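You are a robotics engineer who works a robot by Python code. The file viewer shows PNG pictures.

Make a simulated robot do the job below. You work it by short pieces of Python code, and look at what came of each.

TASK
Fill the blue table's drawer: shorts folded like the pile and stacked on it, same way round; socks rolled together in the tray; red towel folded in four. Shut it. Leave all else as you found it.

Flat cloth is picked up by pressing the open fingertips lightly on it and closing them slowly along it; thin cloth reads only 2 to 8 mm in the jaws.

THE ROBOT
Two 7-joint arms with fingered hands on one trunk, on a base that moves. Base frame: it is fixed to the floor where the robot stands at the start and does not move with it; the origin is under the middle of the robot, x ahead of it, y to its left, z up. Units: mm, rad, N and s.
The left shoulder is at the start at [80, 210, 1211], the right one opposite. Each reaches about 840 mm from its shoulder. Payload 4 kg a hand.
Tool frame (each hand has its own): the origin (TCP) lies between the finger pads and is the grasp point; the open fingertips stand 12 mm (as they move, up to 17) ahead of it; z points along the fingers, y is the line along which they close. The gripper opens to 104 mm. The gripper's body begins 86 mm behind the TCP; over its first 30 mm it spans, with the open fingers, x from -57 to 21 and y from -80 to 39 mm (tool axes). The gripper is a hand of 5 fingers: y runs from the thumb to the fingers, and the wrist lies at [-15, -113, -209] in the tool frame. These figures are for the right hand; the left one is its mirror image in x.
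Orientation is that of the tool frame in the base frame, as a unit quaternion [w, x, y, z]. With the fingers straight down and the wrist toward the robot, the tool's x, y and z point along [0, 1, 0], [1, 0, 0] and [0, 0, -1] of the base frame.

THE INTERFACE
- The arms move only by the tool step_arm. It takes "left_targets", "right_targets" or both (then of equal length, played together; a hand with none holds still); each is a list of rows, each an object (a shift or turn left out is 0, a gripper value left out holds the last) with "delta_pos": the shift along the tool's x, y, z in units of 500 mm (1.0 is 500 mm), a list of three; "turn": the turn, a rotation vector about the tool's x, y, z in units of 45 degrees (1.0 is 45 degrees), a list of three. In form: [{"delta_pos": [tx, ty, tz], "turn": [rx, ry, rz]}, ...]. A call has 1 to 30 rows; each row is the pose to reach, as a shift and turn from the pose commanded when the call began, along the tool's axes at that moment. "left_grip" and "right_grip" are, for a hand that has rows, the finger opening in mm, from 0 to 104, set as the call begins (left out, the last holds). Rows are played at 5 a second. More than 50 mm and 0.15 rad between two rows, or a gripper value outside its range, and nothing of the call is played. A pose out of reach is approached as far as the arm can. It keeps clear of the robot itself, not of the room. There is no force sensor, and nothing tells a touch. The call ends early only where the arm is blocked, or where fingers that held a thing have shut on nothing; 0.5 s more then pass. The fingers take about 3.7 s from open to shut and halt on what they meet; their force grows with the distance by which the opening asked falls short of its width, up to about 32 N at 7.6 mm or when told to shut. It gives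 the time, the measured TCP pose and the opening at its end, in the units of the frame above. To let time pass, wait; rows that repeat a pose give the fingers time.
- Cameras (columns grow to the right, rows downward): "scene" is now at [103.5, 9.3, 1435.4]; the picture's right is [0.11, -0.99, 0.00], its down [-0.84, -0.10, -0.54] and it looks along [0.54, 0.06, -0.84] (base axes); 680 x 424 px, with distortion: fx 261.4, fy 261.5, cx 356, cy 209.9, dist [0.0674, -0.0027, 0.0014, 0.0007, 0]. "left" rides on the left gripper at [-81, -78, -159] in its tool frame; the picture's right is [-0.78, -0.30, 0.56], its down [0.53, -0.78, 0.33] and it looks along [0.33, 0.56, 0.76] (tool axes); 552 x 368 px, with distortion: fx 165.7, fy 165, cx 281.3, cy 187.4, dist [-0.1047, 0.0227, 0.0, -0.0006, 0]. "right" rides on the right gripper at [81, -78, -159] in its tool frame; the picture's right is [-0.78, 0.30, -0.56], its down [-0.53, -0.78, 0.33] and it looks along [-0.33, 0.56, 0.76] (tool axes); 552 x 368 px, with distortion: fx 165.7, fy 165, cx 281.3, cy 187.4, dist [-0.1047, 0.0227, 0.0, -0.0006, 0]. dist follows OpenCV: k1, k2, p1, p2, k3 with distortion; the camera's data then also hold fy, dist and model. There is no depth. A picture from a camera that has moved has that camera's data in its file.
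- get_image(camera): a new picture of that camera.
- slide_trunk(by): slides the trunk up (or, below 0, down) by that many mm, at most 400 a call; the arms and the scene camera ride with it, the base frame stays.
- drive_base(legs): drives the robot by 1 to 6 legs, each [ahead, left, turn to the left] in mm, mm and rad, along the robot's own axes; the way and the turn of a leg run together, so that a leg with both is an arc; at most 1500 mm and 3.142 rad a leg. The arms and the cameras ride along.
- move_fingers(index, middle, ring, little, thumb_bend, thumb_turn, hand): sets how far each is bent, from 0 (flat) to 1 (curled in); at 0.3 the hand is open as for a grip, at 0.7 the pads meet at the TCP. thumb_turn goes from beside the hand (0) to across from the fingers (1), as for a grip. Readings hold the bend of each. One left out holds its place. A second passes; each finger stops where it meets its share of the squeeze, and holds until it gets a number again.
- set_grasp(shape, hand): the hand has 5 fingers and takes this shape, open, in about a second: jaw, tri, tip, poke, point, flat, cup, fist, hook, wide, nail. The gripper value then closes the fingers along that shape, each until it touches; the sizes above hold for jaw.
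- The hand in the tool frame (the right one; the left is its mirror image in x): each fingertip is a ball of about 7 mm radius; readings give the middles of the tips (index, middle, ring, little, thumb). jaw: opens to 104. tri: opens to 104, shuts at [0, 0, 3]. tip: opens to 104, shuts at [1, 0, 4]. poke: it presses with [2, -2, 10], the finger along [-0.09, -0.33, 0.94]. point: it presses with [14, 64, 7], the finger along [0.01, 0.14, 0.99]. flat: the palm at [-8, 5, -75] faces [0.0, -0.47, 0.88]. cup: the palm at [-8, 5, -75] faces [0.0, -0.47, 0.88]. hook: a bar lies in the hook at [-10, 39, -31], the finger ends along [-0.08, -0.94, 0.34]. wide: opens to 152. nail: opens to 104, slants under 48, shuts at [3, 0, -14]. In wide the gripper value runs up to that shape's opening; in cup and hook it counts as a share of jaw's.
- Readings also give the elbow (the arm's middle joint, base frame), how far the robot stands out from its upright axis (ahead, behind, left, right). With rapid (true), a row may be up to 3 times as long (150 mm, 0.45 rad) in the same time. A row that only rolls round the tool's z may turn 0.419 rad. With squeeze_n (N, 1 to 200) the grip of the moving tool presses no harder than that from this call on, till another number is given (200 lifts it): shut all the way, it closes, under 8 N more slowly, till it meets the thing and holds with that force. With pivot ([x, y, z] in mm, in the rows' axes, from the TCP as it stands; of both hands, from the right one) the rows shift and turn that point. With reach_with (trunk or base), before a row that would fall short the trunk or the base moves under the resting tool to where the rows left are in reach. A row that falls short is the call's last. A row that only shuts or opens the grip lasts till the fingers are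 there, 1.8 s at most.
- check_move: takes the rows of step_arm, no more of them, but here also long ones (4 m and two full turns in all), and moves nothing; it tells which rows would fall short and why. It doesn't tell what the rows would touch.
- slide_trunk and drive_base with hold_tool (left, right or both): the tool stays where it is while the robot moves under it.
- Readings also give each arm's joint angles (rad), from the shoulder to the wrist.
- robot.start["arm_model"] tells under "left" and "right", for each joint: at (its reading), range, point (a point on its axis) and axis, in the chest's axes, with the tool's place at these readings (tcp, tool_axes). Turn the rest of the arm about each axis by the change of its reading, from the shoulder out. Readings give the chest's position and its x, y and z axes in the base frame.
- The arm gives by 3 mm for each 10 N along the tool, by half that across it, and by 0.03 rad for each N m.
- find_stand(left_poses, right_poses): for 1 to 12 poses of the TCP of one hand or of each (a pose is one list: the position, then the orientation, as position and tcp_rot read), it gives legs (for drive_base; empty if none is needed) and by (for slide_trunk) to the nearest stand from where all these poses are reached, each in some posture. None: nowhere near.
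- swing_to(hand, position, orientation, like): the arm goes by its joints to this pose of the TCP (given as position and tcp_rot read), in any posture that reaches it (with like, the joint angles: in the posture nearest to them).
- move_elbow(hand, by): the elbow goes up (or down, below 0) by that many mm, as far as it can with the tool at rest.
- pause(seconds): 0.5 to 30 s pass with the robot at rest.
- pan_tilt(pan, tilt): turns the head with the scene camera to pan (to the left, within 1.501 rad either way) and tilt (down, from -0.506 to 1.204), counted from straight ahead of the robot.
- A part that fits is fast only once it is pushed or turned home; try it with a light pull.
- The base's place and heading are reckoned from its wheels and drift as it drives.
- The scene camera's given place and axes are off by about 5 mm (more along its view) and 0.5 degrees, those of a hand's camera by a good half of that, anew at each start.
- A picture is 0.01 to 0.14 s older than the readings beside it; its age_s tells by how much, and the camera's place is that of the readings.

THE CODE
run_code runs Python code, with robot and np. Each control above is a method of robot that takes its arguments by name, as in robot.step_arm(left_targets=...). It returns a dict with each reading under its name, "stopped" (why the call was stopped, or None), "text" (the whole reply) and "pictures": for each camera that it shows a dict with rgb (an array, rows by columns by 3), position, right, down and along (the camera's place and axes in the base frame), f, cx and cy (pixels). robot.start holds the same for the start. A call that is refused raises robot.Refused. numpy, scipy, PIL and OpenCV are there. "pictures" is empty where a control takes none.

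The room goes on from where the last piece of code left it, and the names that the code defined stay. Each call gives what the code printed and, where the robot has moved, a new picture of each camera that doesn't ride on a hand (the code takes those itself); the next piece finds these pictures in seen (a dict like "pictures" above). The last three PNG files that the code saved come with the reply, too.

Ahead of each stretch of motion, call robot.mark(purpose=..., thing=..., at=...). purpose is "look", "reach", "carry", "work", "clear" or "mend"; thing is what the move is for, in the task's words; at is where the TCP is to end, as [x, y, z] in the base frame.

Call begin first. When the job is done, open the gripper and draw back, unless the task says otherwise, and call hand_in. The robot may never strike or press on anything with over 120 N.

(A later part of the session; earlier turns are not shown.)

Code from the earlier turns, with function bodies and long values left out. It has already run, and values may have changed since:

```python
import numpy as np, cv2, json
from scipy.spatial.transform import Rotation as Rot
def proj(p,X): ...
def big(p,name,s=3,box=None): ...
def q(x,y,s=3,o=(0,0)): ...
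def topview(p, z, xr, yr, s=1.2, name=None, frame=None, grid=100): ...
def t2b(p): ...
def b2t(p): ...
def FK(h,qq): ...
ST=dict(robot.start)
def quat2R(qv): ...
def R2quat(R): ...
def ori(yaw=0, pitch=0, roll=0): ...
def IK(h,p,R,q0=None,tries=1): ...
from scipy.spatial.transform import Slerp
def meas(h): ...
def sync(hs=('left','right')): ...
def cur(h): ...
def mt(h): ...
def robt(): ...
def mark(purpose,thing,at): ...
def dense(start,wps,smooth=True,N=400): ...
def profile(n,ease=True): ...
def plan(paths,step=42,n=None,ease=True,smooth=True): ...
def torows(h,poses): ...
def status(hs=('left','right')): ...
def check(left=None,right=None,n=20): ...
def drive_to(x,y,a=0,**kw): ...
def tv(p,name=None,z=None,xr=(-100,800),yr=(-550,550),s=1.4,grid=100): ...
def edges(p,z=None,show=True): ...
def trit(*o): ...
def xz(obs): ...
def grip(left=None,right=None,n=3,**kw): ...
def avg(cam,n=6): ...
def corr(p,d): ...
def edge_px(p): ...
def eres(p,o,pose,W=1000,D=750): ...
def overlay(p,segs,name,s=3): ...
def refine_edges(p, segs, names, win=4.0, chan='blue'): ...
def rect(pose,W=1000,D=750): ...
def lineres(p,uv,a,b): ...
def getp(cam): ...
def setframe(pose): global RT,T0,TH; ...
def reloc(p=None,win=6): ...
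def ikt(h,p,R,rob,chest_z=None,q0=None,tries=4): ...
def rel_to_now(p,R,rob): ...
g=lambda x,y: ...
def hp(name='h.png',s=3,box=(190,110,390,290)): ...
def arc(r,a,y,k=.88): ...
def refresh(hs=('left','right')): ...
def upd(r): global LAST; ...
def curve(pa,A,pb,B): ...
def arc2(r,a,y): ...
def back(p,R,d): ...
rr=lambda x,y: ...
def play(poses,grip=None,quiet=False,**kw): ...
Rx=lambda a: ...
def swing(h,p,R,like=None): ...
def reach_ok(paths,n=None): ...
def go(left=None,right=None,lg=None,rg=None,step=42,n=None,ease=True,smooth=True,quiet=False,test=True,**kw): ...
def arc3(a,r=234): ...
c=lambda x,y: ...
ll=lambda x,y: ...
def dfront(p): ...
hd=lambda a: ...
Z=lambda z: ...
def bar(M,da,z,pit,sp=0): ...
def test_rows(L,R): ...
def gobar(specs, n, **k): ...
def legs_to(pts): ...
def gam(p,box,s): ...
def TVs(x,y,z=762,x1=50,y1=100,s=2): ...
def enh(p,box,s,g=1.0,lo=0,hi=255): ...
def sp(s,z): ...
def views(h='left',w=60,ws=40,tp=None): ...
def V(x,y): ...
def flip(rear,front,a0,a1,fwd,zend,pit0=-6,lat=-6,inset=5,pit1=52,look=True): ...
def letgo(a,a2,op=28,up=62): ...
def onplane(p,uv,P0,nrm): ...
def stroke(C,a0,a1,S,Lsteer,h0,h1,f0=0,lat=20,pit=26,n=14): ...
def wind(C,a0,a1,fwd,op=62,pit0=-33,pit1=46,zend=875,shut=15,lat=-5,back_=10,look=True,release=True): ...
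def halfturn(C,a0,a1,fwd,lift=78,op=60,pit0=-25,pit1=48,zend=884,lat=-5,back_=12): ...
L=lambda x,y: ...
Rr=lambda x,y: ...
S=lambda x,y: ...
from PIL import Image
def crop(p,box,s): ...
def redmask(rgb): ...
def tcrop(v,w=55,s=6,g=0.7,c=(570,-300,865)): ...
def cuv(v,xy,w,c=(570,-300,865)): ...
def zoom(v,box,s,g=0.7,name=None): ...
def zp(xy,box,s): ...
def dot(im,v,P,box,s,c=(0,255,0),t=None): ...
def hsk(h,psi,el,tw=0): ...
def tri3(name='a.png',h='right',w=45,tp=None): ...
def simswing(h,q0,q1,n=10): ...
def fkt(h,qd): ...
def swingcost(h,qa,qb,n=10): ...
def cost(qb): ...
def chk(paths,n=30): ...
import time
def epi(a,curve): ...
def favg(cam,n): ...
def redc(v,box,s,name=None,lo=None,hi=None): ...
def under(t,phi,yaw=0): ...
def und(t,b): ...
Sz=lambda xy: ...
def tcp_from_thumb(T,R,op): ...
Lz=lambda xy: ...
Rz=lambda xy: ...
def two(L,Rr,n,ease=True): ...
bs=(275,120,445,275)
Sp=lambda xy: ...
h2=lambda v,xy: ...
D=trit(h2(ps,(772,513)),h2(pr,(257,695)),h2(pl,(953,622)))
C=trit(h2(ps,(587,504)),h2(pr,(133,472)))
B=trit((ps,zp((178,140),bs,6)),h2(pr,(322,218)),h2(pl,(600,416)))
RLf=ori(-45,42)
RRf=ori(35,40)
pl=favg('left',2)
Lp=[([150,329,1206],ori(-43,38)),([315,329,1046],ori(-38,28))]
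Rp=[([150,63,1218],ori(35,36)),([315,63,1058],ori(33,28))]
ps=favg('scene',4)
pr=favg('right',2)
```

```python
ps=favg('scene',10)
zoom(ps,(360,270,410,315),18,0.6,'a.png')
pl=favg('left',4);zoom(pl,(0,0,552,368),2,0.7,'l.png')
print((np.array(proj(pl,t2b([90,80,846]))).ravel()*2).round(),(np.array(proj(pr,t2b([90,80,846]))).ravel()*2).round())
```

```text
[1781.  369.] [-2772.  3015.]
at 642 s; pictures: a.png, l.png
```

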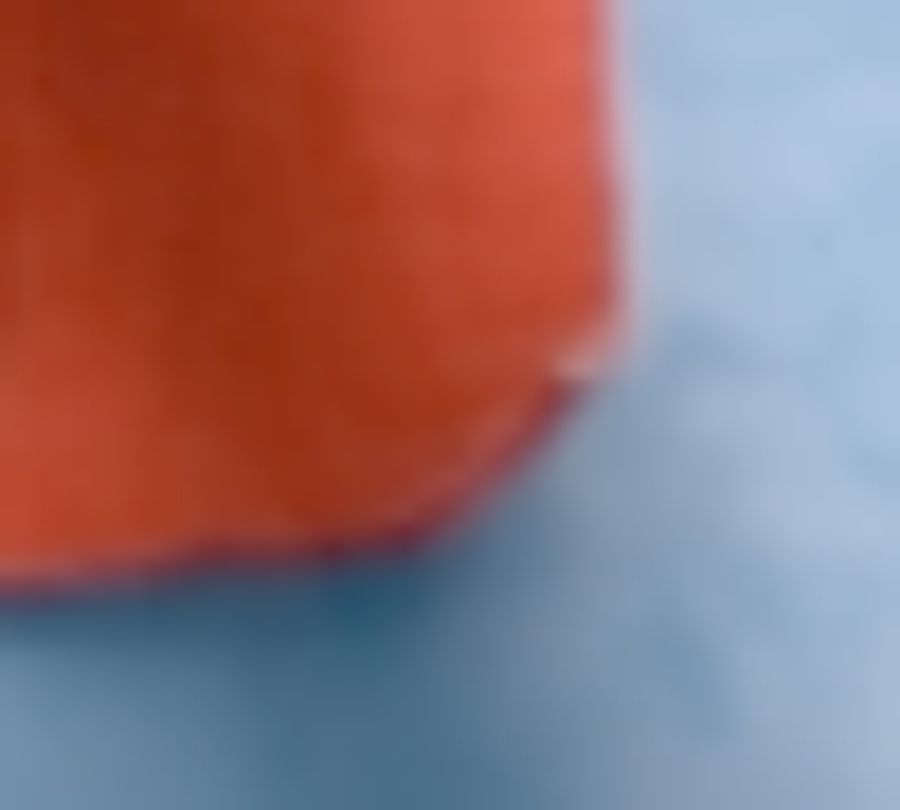

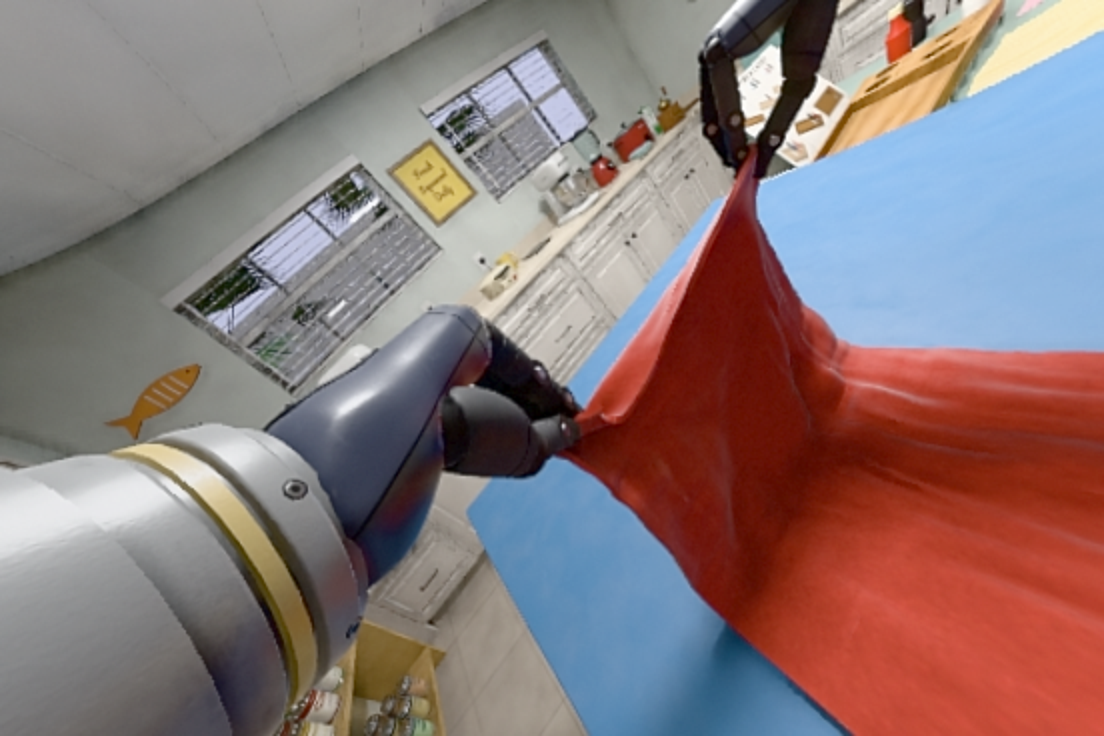

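```python
RLe=ori(-52,46);RRe=ori(40,46)
Lp=[([255,342,1000],ori(-42,34)),([178,360,925],ori(-48,42)),([124,371,874],RLe)]
Rp=[([250,74,1008],ori(35,34)),([168,90,930],ori(38,42)),([110,100,878],RRe)]
print(two(Lp,Rp,14)[1])
mark('work','red towel',[122,372,866])
go(left=Lp,right=Rp,n=15)
ps=favg('scene',4)
tv(ps,'b.png',z=850,xr=(-30,400),yr=(-30,480),s=2,grid=50)
pl=favg('left',3);pr=favg('right',3);big(pl,'l.png',2);big(pr,'r.png',2)
```

```text
[267. 267. 268. 268. 269. 269. 270. 270. 270. 270. 271. 271. 271. 271.]
left at [122.7 370.9 874.3] err [-1.3 -0.1  0.3] ang 0.4 open 0.0 elbow [-234.  530. 1133.] q [ 67.  23. -79.  37. -44.  66.  45.]
right at [109.2  99.2 879.6] err [-0.8 -0.8  1.6] ang 0.4 open 0.0 elbow [-292.   24. 1112.] q [  79.   -3.  -59.   54.  100.  -62. -129.]
at 646 s; pictures: scene, b.png, l.png, r.png
```

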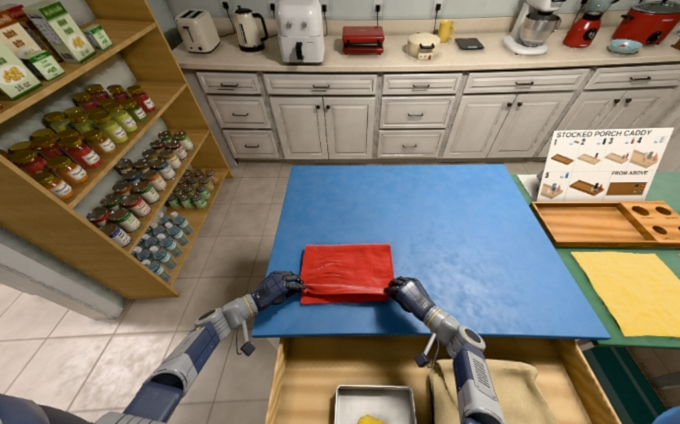

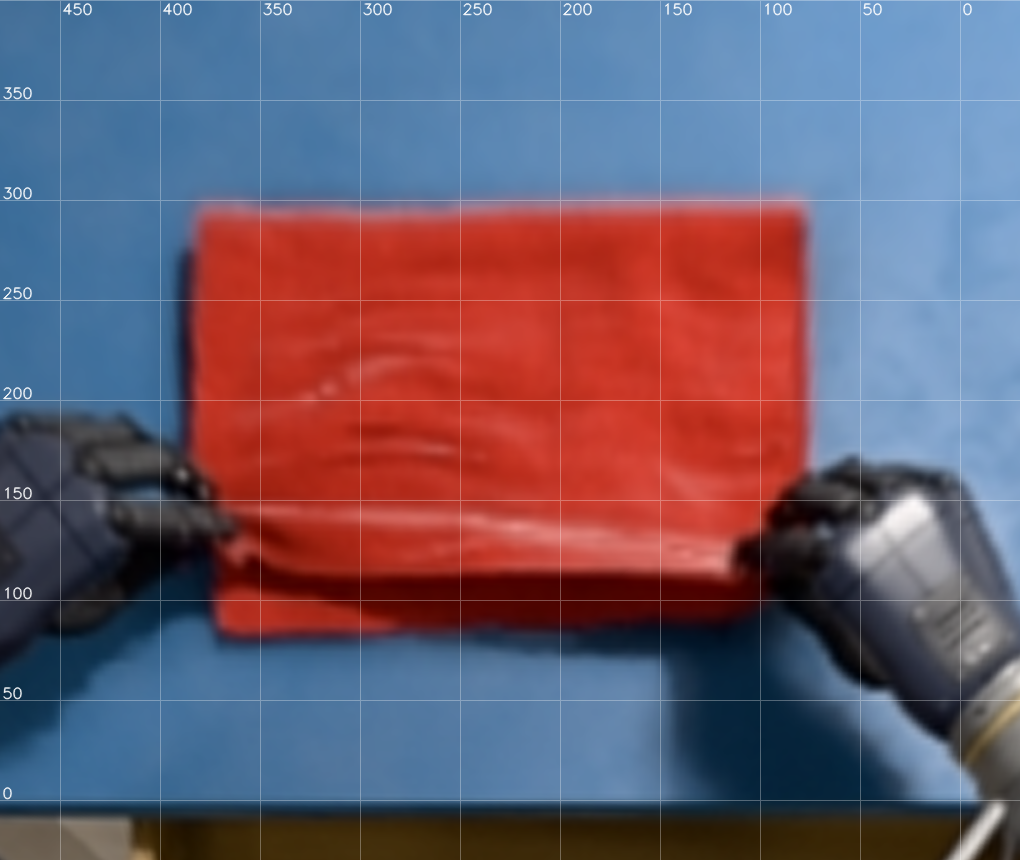

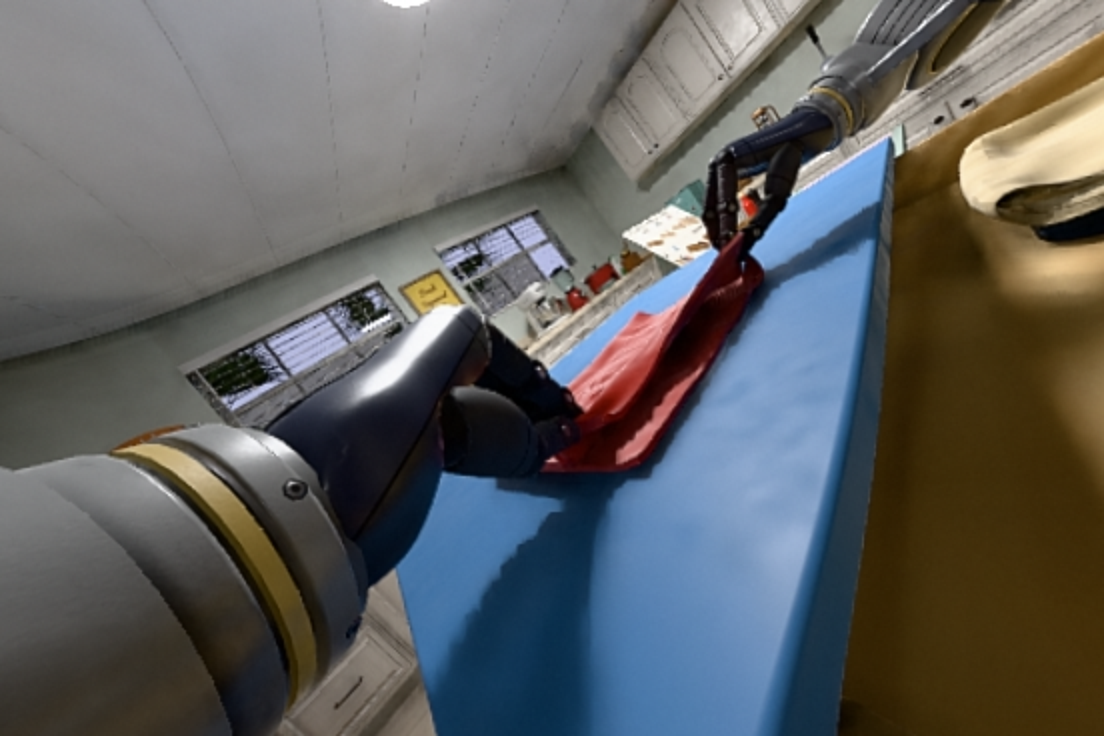

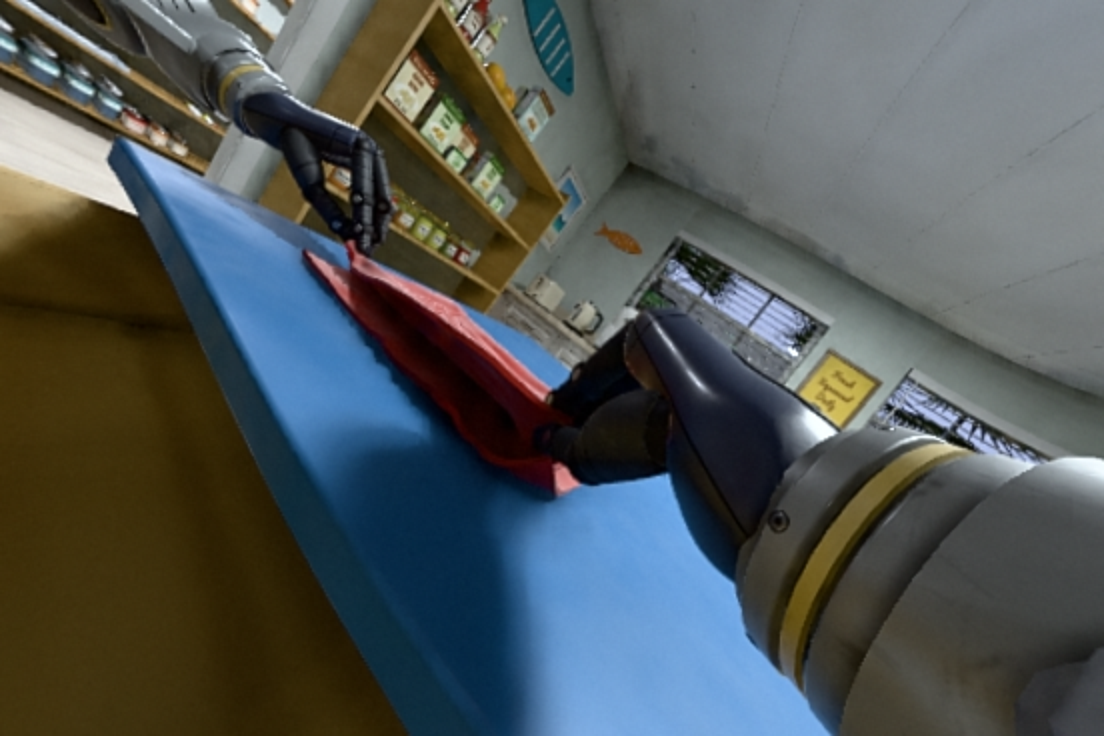

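```python
go(left=[([106,373,865],RLe)],right=[([98,99,870],RRe)],n=4)
mark('clear','red towel',[60,430,900])
go(left=[([106,373,870],RLe)],right=[([98,99,874],RRe)],lg=22,rg=22,n=6,ease=False)
pl=favg('left',2);pr=favg('right',2);big(pl,'l.png',2);big(pr,'r.png',2)
ps=favg('scene',3);tv(ps,'b.png',z=850,xr=(-30,400),yr=(-30,480),s=2,grid=50)
```

```text
left at [105.5 372.2 865.3] err [-0.5 -0.8  0.3] ang 0.5 open 0.0 elbow [-245.  526. 1130.] q [ 71.  21. -81.  37. -46.  67.  44.]
right at [ 97.8  98.6 871.4] err [-0.2 -0.4  1.4] ang 0.5 open 0.0 elbow [-292.   37. 1113.] q [  85.   -6.  -58.   53.   96.  -65. -131.]
left at [106.7 373.8 870.1] err [0.7 0.8 0.1] ang 0.1 open 22.5 elbow [-249.  525. 1129.] q [ 73.  21. -82.  39. -47.  67.  45.]
right at [ 97.3  95.9 874.8] err [-0.7 -3.1  0.8] ang 0.5 open 23.2 elbow [-291.   40. 1113.] q [  84.   -6.  -57.   54.   94.  -66. -130.]
at 650 s; pictures: scene, l.png, r.png, b.png
```

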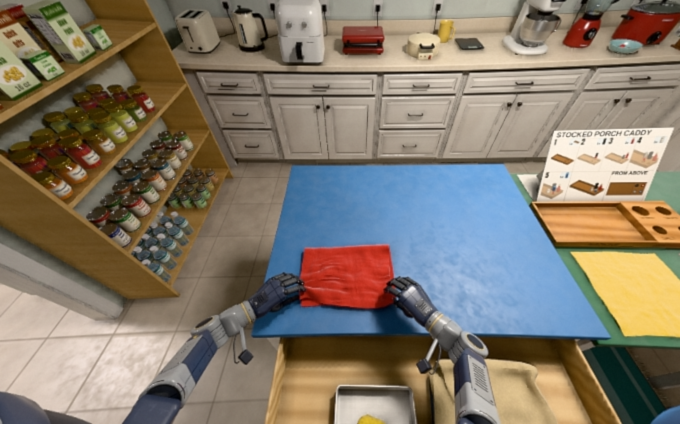

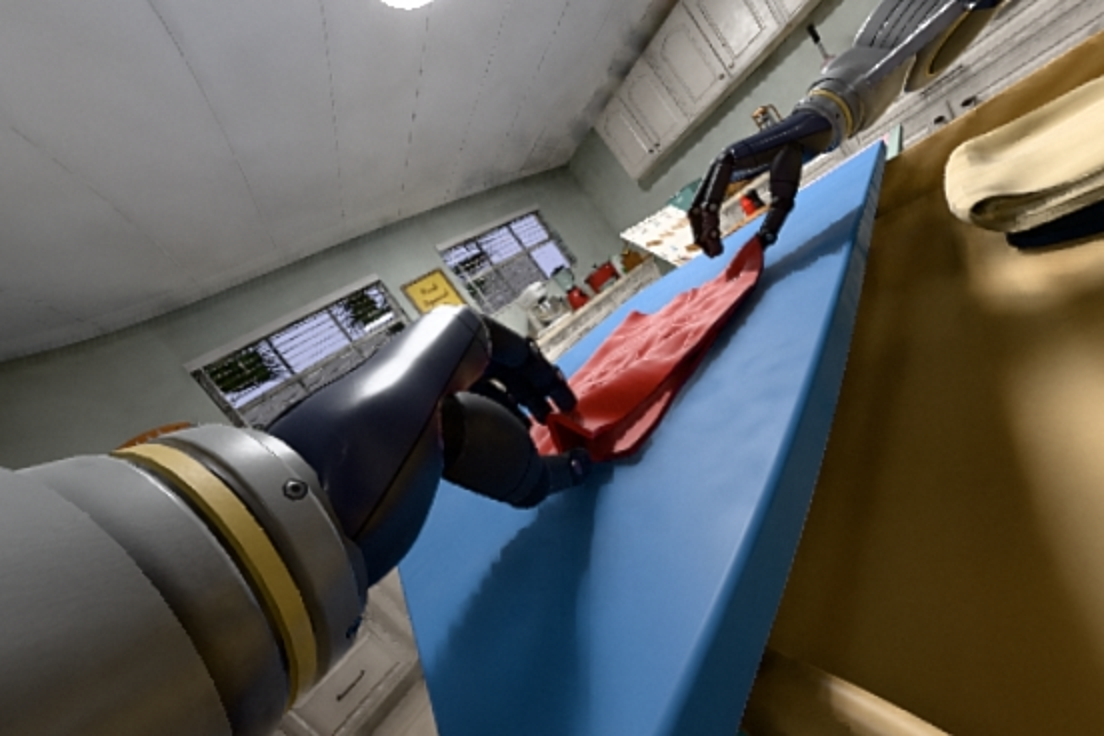

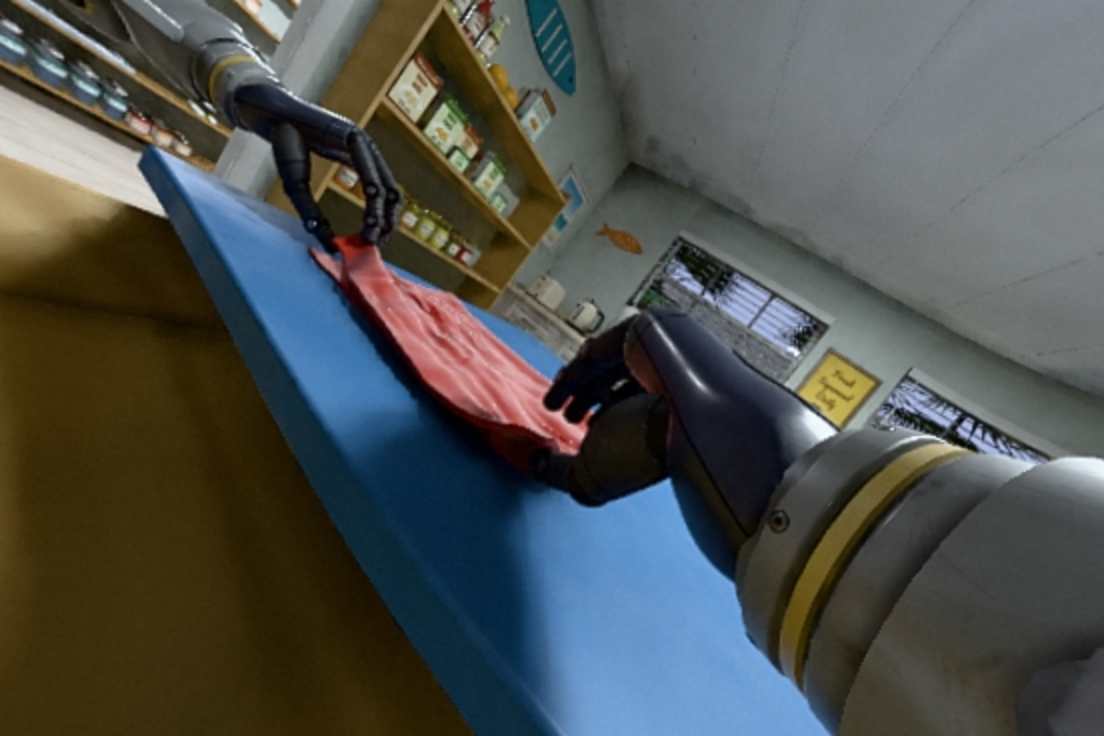

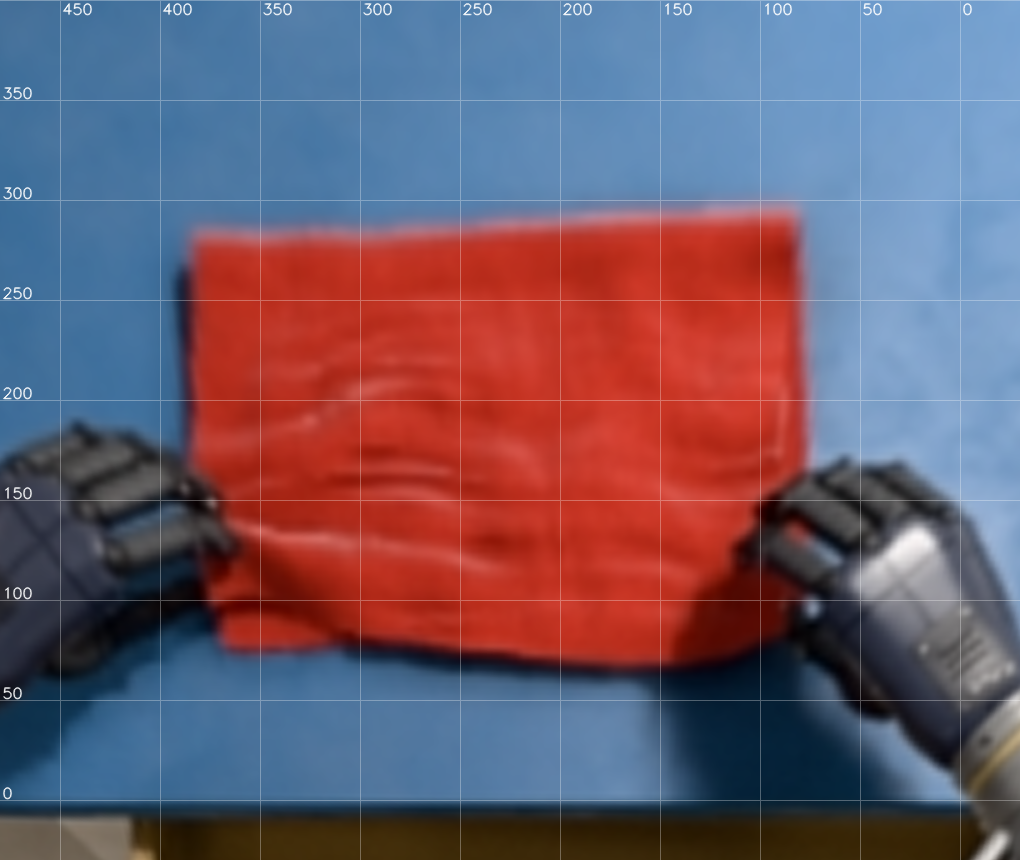

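```python
Lp=[([88,400,873],RLe),([85,410,905],ori(-55,40)),([110,390,960],ori(-62,28))]
Rp=[([74,72,878],RRe),([62,30,910],ori(40,42)),([70,-90,975],ori(42,35))]
print(chk({'left':Lp,'right':Rp}))
go(left=Lp,right=Rp,step=30)
ps=favg('scene',6);tv(ps,'b.png',z=850,xr=(-30,400),yr=(-30,480),s=2,grid=50)
pl=favg('left',2);pr=favg('right',2);big(pl,'l.png',2);big(pr,'r.png',2)
```

```text
OK
left at [110.4 390.8 960. ] err [0.4 0.8 0. ] ang 0.2 open 22.5 elbow [-259.  605. 1174.] q [ 83.  38. -99.  73. -68.  54.  84.]
right at [ 70.6 -92.8 977.2] err [ 0.6 -2.8  2.2] ang 0.4 open 23.2 elbow [-279.  -24. 1110.] q [ 81.   7. -35.  75.  76. -88. -99.]
at 652 s; pictures: scene, b.png, l.png, r.png
```

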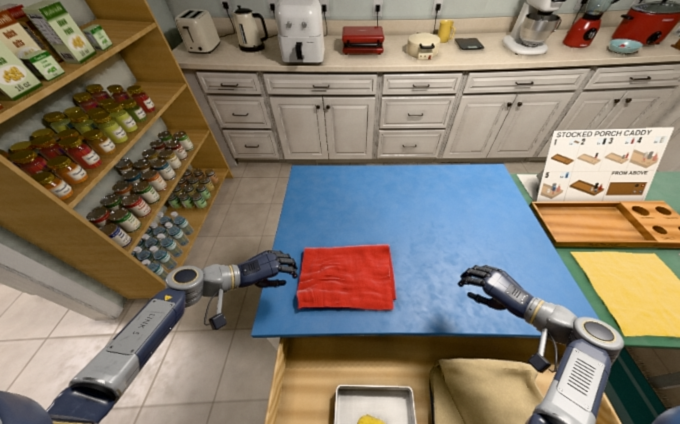

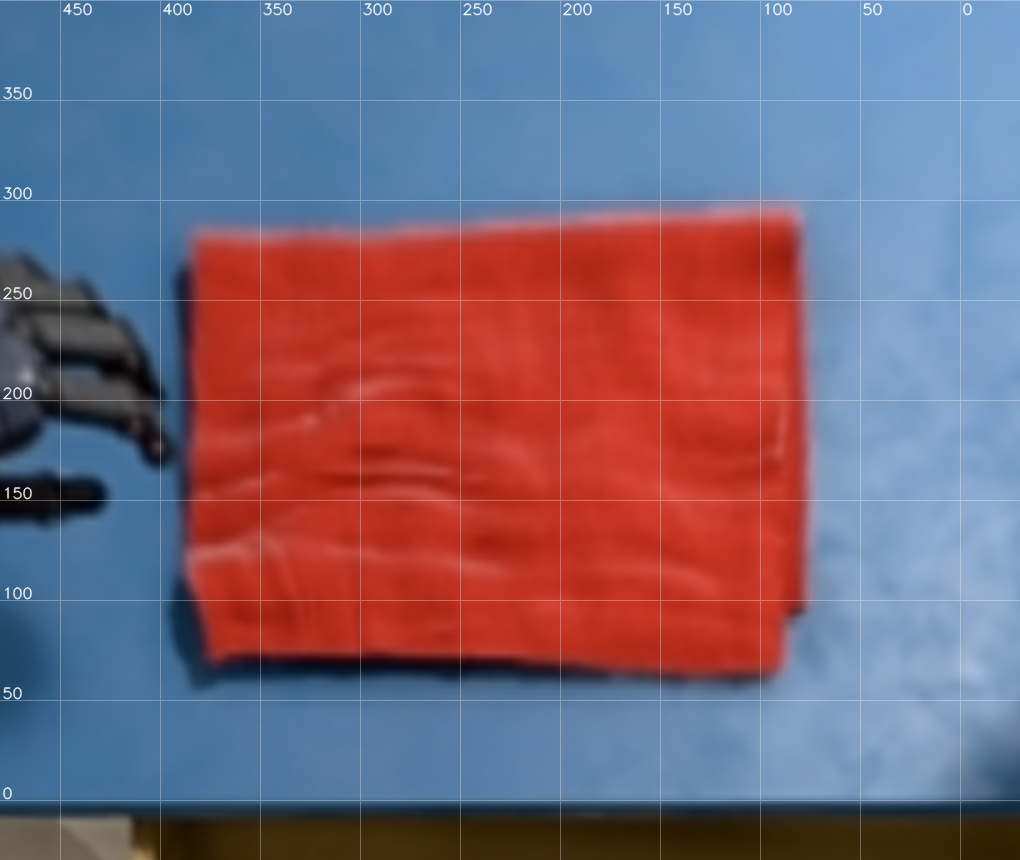

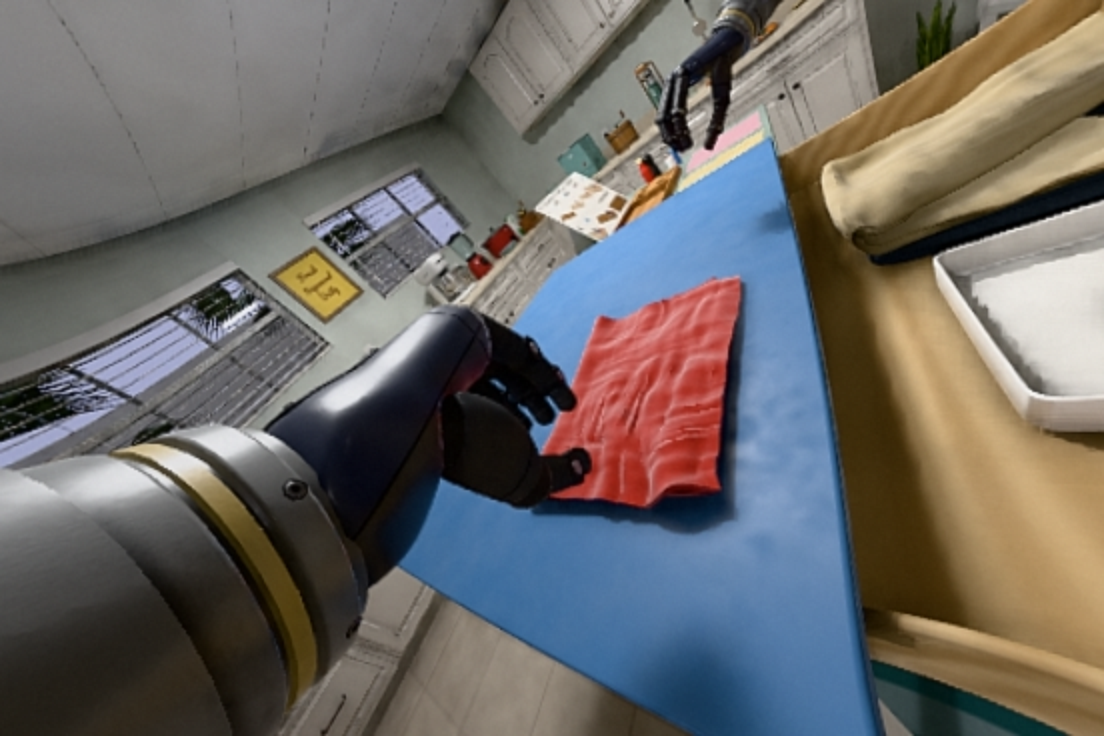

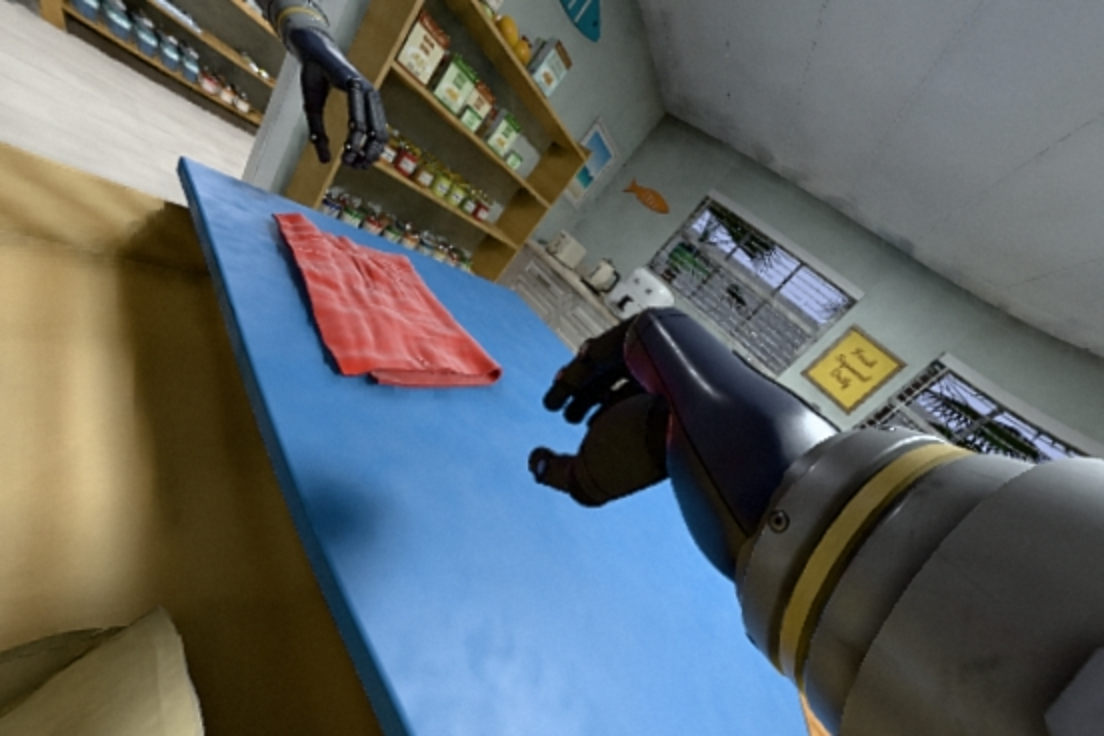

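```python
mark('reach','red towel',[255,100,856])
r=upd(robot.slide_trunk(by=-200,hold_tool='both'));print(r['stopped']);sync();status();print(ST['chest position'])
ps=reloc(win=6);sync()
ps=favg('scene',6);tv(ps,'b.png',z=847,xr=(-30,400),yr=(-30,480),s=2,grid=50)
def foldpaths(xl,xr,yl,yr):
    L=[([200,220,930],ori(-72,10)),([xl,103,880],ori(yl,-4)),([xl,101,856],ori(yl,-4)),([xl,170,950],ori(yl,5)),([xl,250,975],ori(yl,20)),([xl-5,350,875],ori(yl,40))]
    R_=[([110,0,940],ori(70,15)),([xr,98,880],ori(yr,4)),([xr,101,856],ori(yr,4)),([xr,170,950],ori(yr,0)),([xr,250,975],ori(yr,-8)),([xr-5,350,875],ori(yr,-20))]
    return L,R_
def rows_sync(L,R_,k=5):
    out={'left':[],'right':[]}
    for h,W in (('left',L),('right',R_)):
        p0,R0_=cur(h)
        for p1,R1_ in W:
            s_=Slerp([0,1],Rot.from_matrix([R0_,R1_]))
            for t in np.arange(1,k+1)/k: out[h].append((p0+(np.array(p1,float)-p0)*t,s_(t).as_matrix()))
            p0,R0_=np.array(p1,float),R1_
    return out
def chk_rows(ps_):
    r=robot.check_move(**{h+'_targets':torows(h,ps_[h]) for h in ps_})
    if 'every row is in reach' in r['text']: return 'OK'
    return ' | '.join(l for l in r['text'].split('\n') if 'fingertips' not in l)[:330]
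for a in ((255,125,-75,90),(255,125,-90,90),(260,120,-80,80),(262,115,-70,90)):
    print(a,chk_rows(rows_sync(*foldpaths(*a))))
```

```text
None
left at [110.6 391.3 961.2] err [0. 0. 0.] ang 0.0 open 22.5 elbow [-252.  674. 1052.] q [ 84.  58. -90. 101. -68.  54. 118.]
right at [ 70.6 -93.3 977.8] err [0. 0. 0.] ang 0.0 open 23.2 elbow [-273.  -84.  922.] q [ 81.  19. -37. 104.  84. -93. -61.]
[108.4, 413.6, 1210.4]
reloc [0.1555, -0.2277, 0.0005] {'front': 68, 'right': 60, 'back': 74, 'left': 55} res 0.12
robot [-344.451, 210.537, -0.024]
(255, 125, -75, 90) OK
(255, 125, -90, 90) OK
(260, 120, -80, 80) OK
(262, 115, -70, 90) OK
at 656 s; pictures: scene, b.png
```

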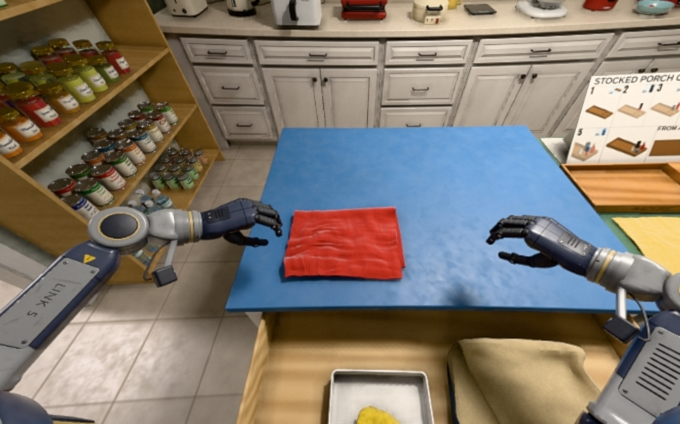

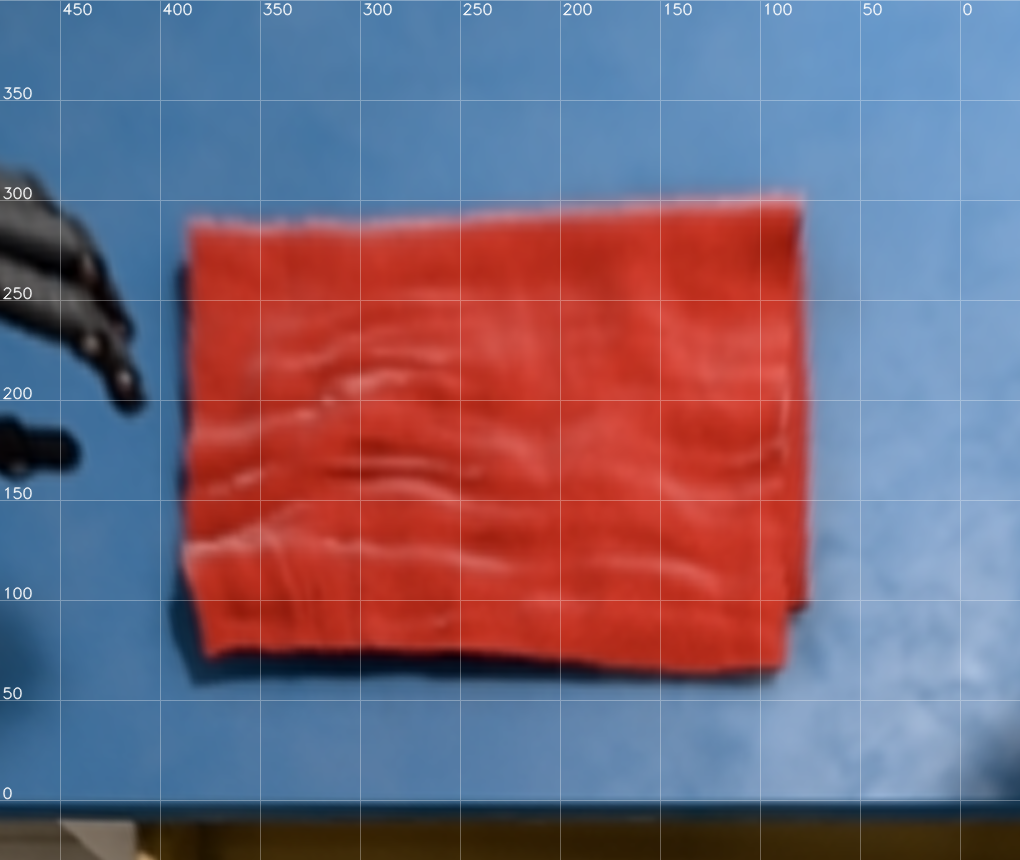

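```python
pr=favg('right',8);pl=favg('left',4)
br=(155,150,265,210);zoom(pr,br,14,0.8,'r.png')
Rz=lambda xy:(pr,zp(xy,br,14))
tv(pr,'b.png',z=846,xr=(30,330),yr=(30,230),s=3.5,grid=50)
```

```text
at 656 s; pictures: r.png, b.png
```

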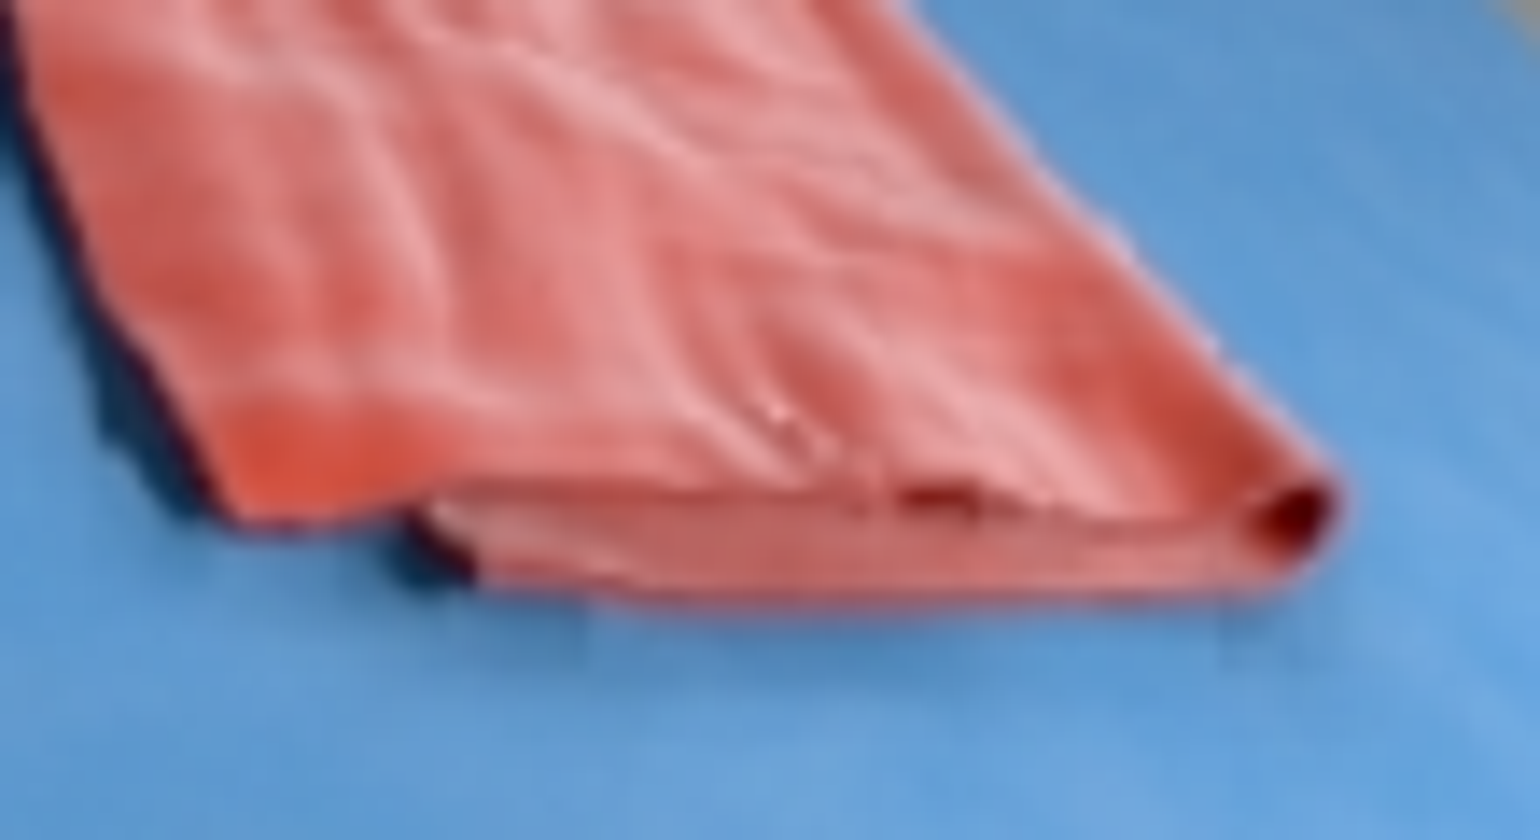

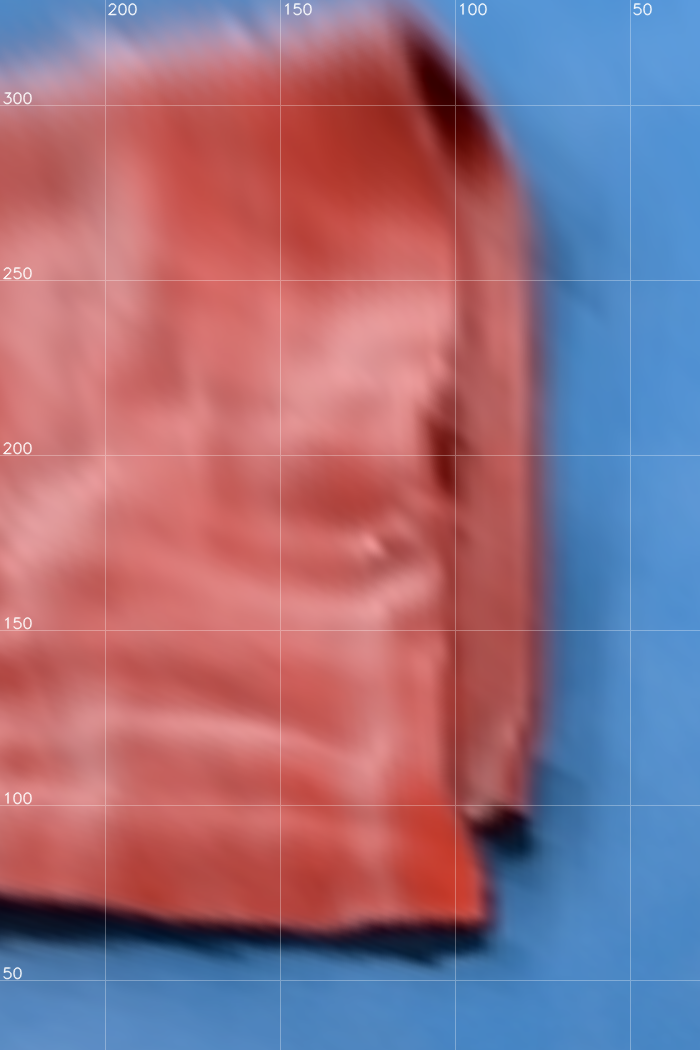

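```python
RL2=ori(-82,-5);RR2=ori(90,7)
XL,XR=243,122
Lp=[([190,230,935],ori(-74,10)),([XL,112,890],RL2),([XL,103,866],RL2),([XL,103,854.5],RL2)]
Rp=[([100,10,940],ori(68,20)),([XR,92,890],RR2),([XR,103,866],RR2),([XR,103,854.8],RR2)]
print(chk({'left':Lp,'right':Rp}))
go(left=Lp,right=Rp,lg=48,rg=48,step=36)
ps=favg('scene',2);pl=favg('left',2);pr=favg('right',2)
W=Image.new('RGB',(1800,600));W.paste(zoom(pl,(220,140,370,290),4,0.7),(0,0));W.paste(zoom(pr,(190,140,340,290),4,0.7),(600,0));W.paste(zoom(ps,(300,170,450,320),4,0.7),(1200,0));W.save('a.png')
```

```text
OK
left at [243.  100.7 855.4] err [ 0.  -2.3  0.9] ang 0.2 open 47.0 elbow [  26.  399. 1132.] q [ -7.  75. -88.  31. -74.  56. 127.]
right at [121.2 102.9 856. ] err [-0.8 -0.1  1.2] ang 0.2 open 47.0 elbow [-140. -131.  974.] q [ 39.  40. -57.  79.  75. -87. -70.]
at 659 s; pictures: scene, a.png
```

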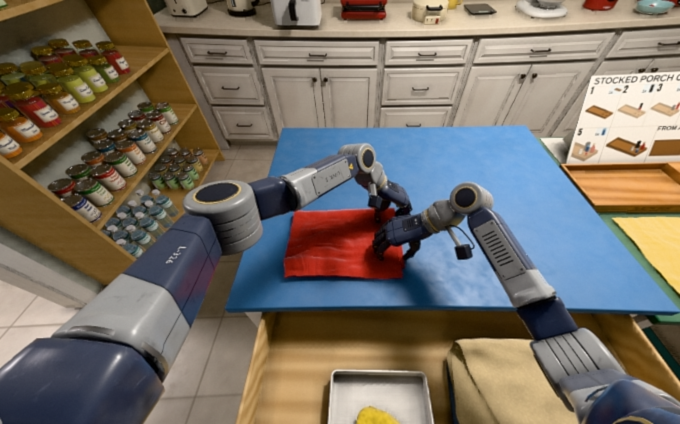

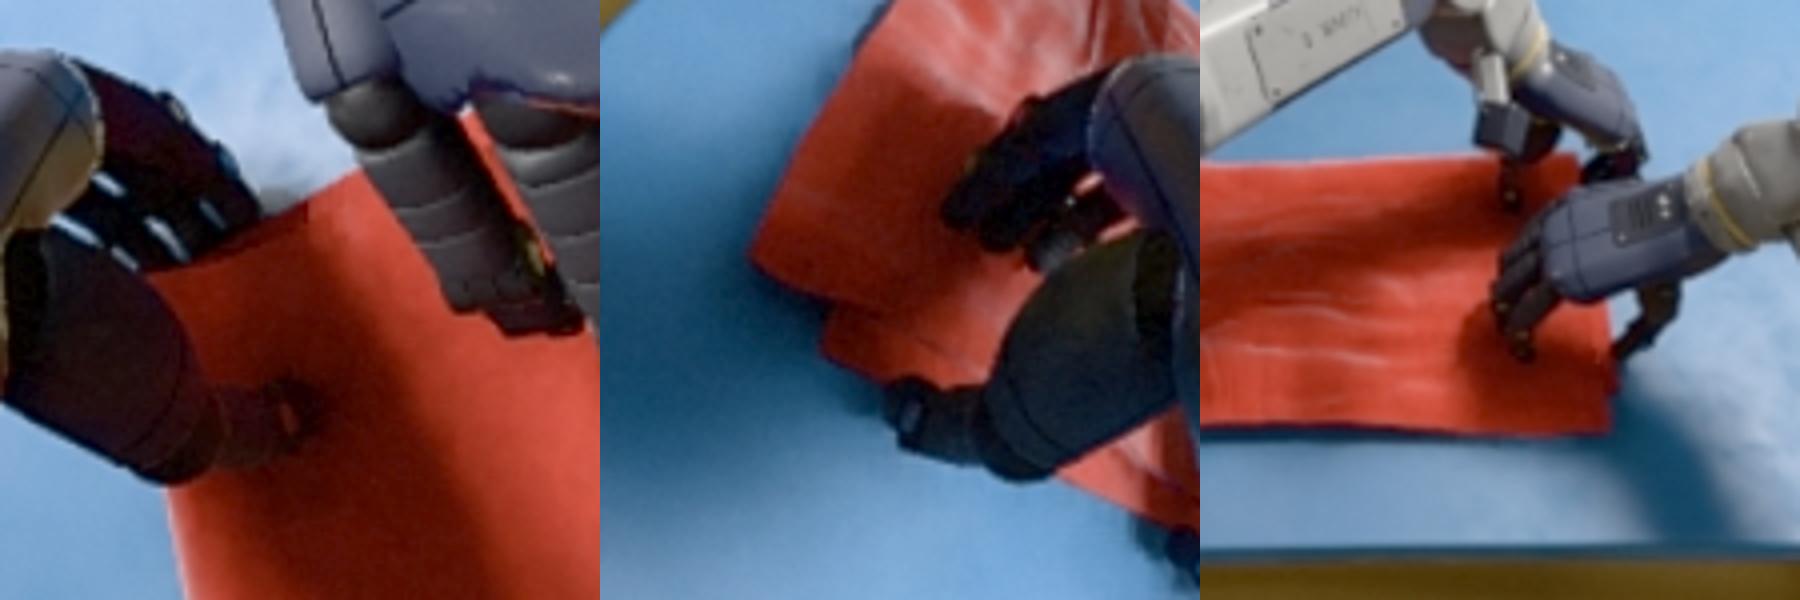

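```python
mark('work','red towel',[238,352,872])
go(left=[([XL-3,126,853],RL2)],right=[([XR,126,853],RR2)],lg=0,rg=0,n=9,ease=False)
print(ST['left_fingertips'],ST['right_fingertips'])
def hv(name='a.png',sb=(270,160,450,340)):
    ps=favg('scene',2);pl=favg('left',2);pr=favg('right',2)
    W=Image.new('RGB',(1800,600));W.paste(zoom(pl,(220,140,370,290),4,0.55),(0,0));W.paste(zoom(pr,(190,140,340,290),4,0.55),(600,0));W.paste(zoom(ps,sb,4,0.6).resize((600,600)),(1200,0));W.save(name)
hv()
```

```text
left at [240.3 122.2 855.2] err [ 0.3 -3.8  2.2] ang 0.3 open 5.0 elbow [  26.  424. 1131.] q [ -2.  75. -89.  36. -75.  56. 128.]
right at [122.1 126.7 856.4] err [0.1 0.7 3.4] ang 0.5 open 2.5 elbow [-133. -127.  975.] q [ 36.  41. -58.  80.  75. -83. -67.]
[[-6.9, 8.9, 5.1], [11.1, 9.0, 4.1], [28.4, 0.0, 0.1], [43.1, 2.5, -12.3], [0.3, -17.2, 3.1]] [[6.3, 3.6, 5.0], [-11.6, 5.1, 4.3], [-26.9, 3.5, 1.0], [-42.9, 1.7, -12.2], [-0.1, -17.6, 4.3]]
at 661 s; pictures: scene, a.png
```

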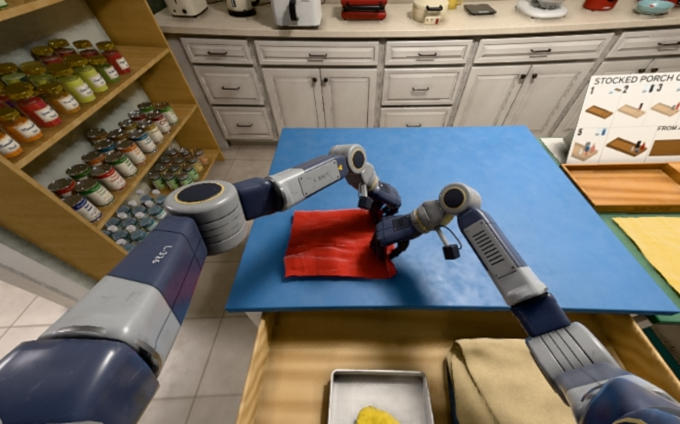

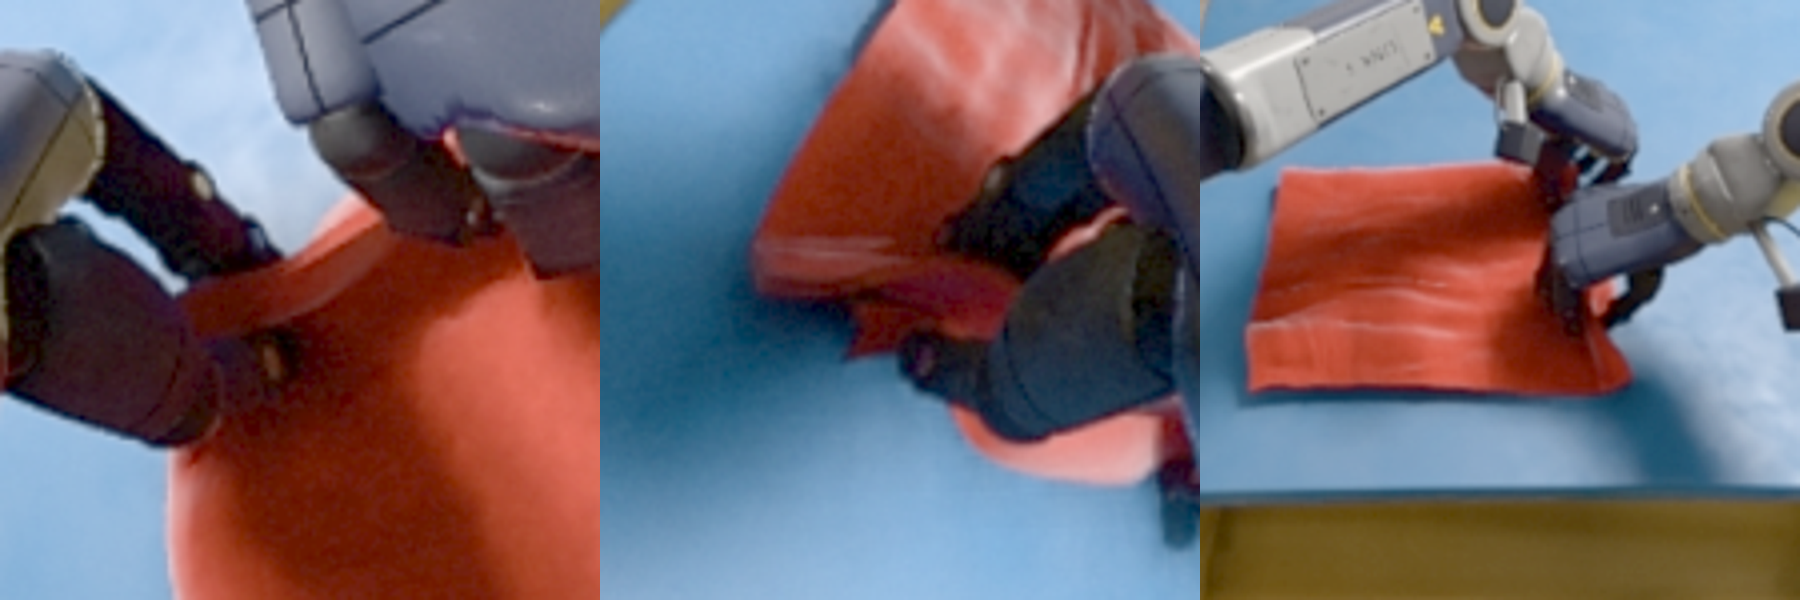

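```python
Lp=[([240,146,897],ori(-82,0)),([239,190,934],ori(-83,8)),([238,240,946],ori(-84,18))]
Rp=[([122,148,897],ori(90,3)),([121,190,934],ori(90,-2)),([120,240,946],ori(90,-8))]
go(left=Lp,right=Rp,n=10)
hv()
ps=favg('scene',2);big(ps,'b.png',2)
```

```text
left at [238.1 240.6 944.8] err [ 0.1  0.6 -1.2] ang 0.3 open 0.0 elbow [ -25.  569. 1104.] q [ 29.  70. -78.  58. -64.  63. 111.]
right at [120.  240.8 945.7] err [ 0.   0.8 -0.3] ang 0.4 open 0.0 elbow [ -26.  -71. 1051.] q [ 11.  60. -58.  80.  70. -87. -35.]
at 664 s; pictures: scene, a.png, b.png
```

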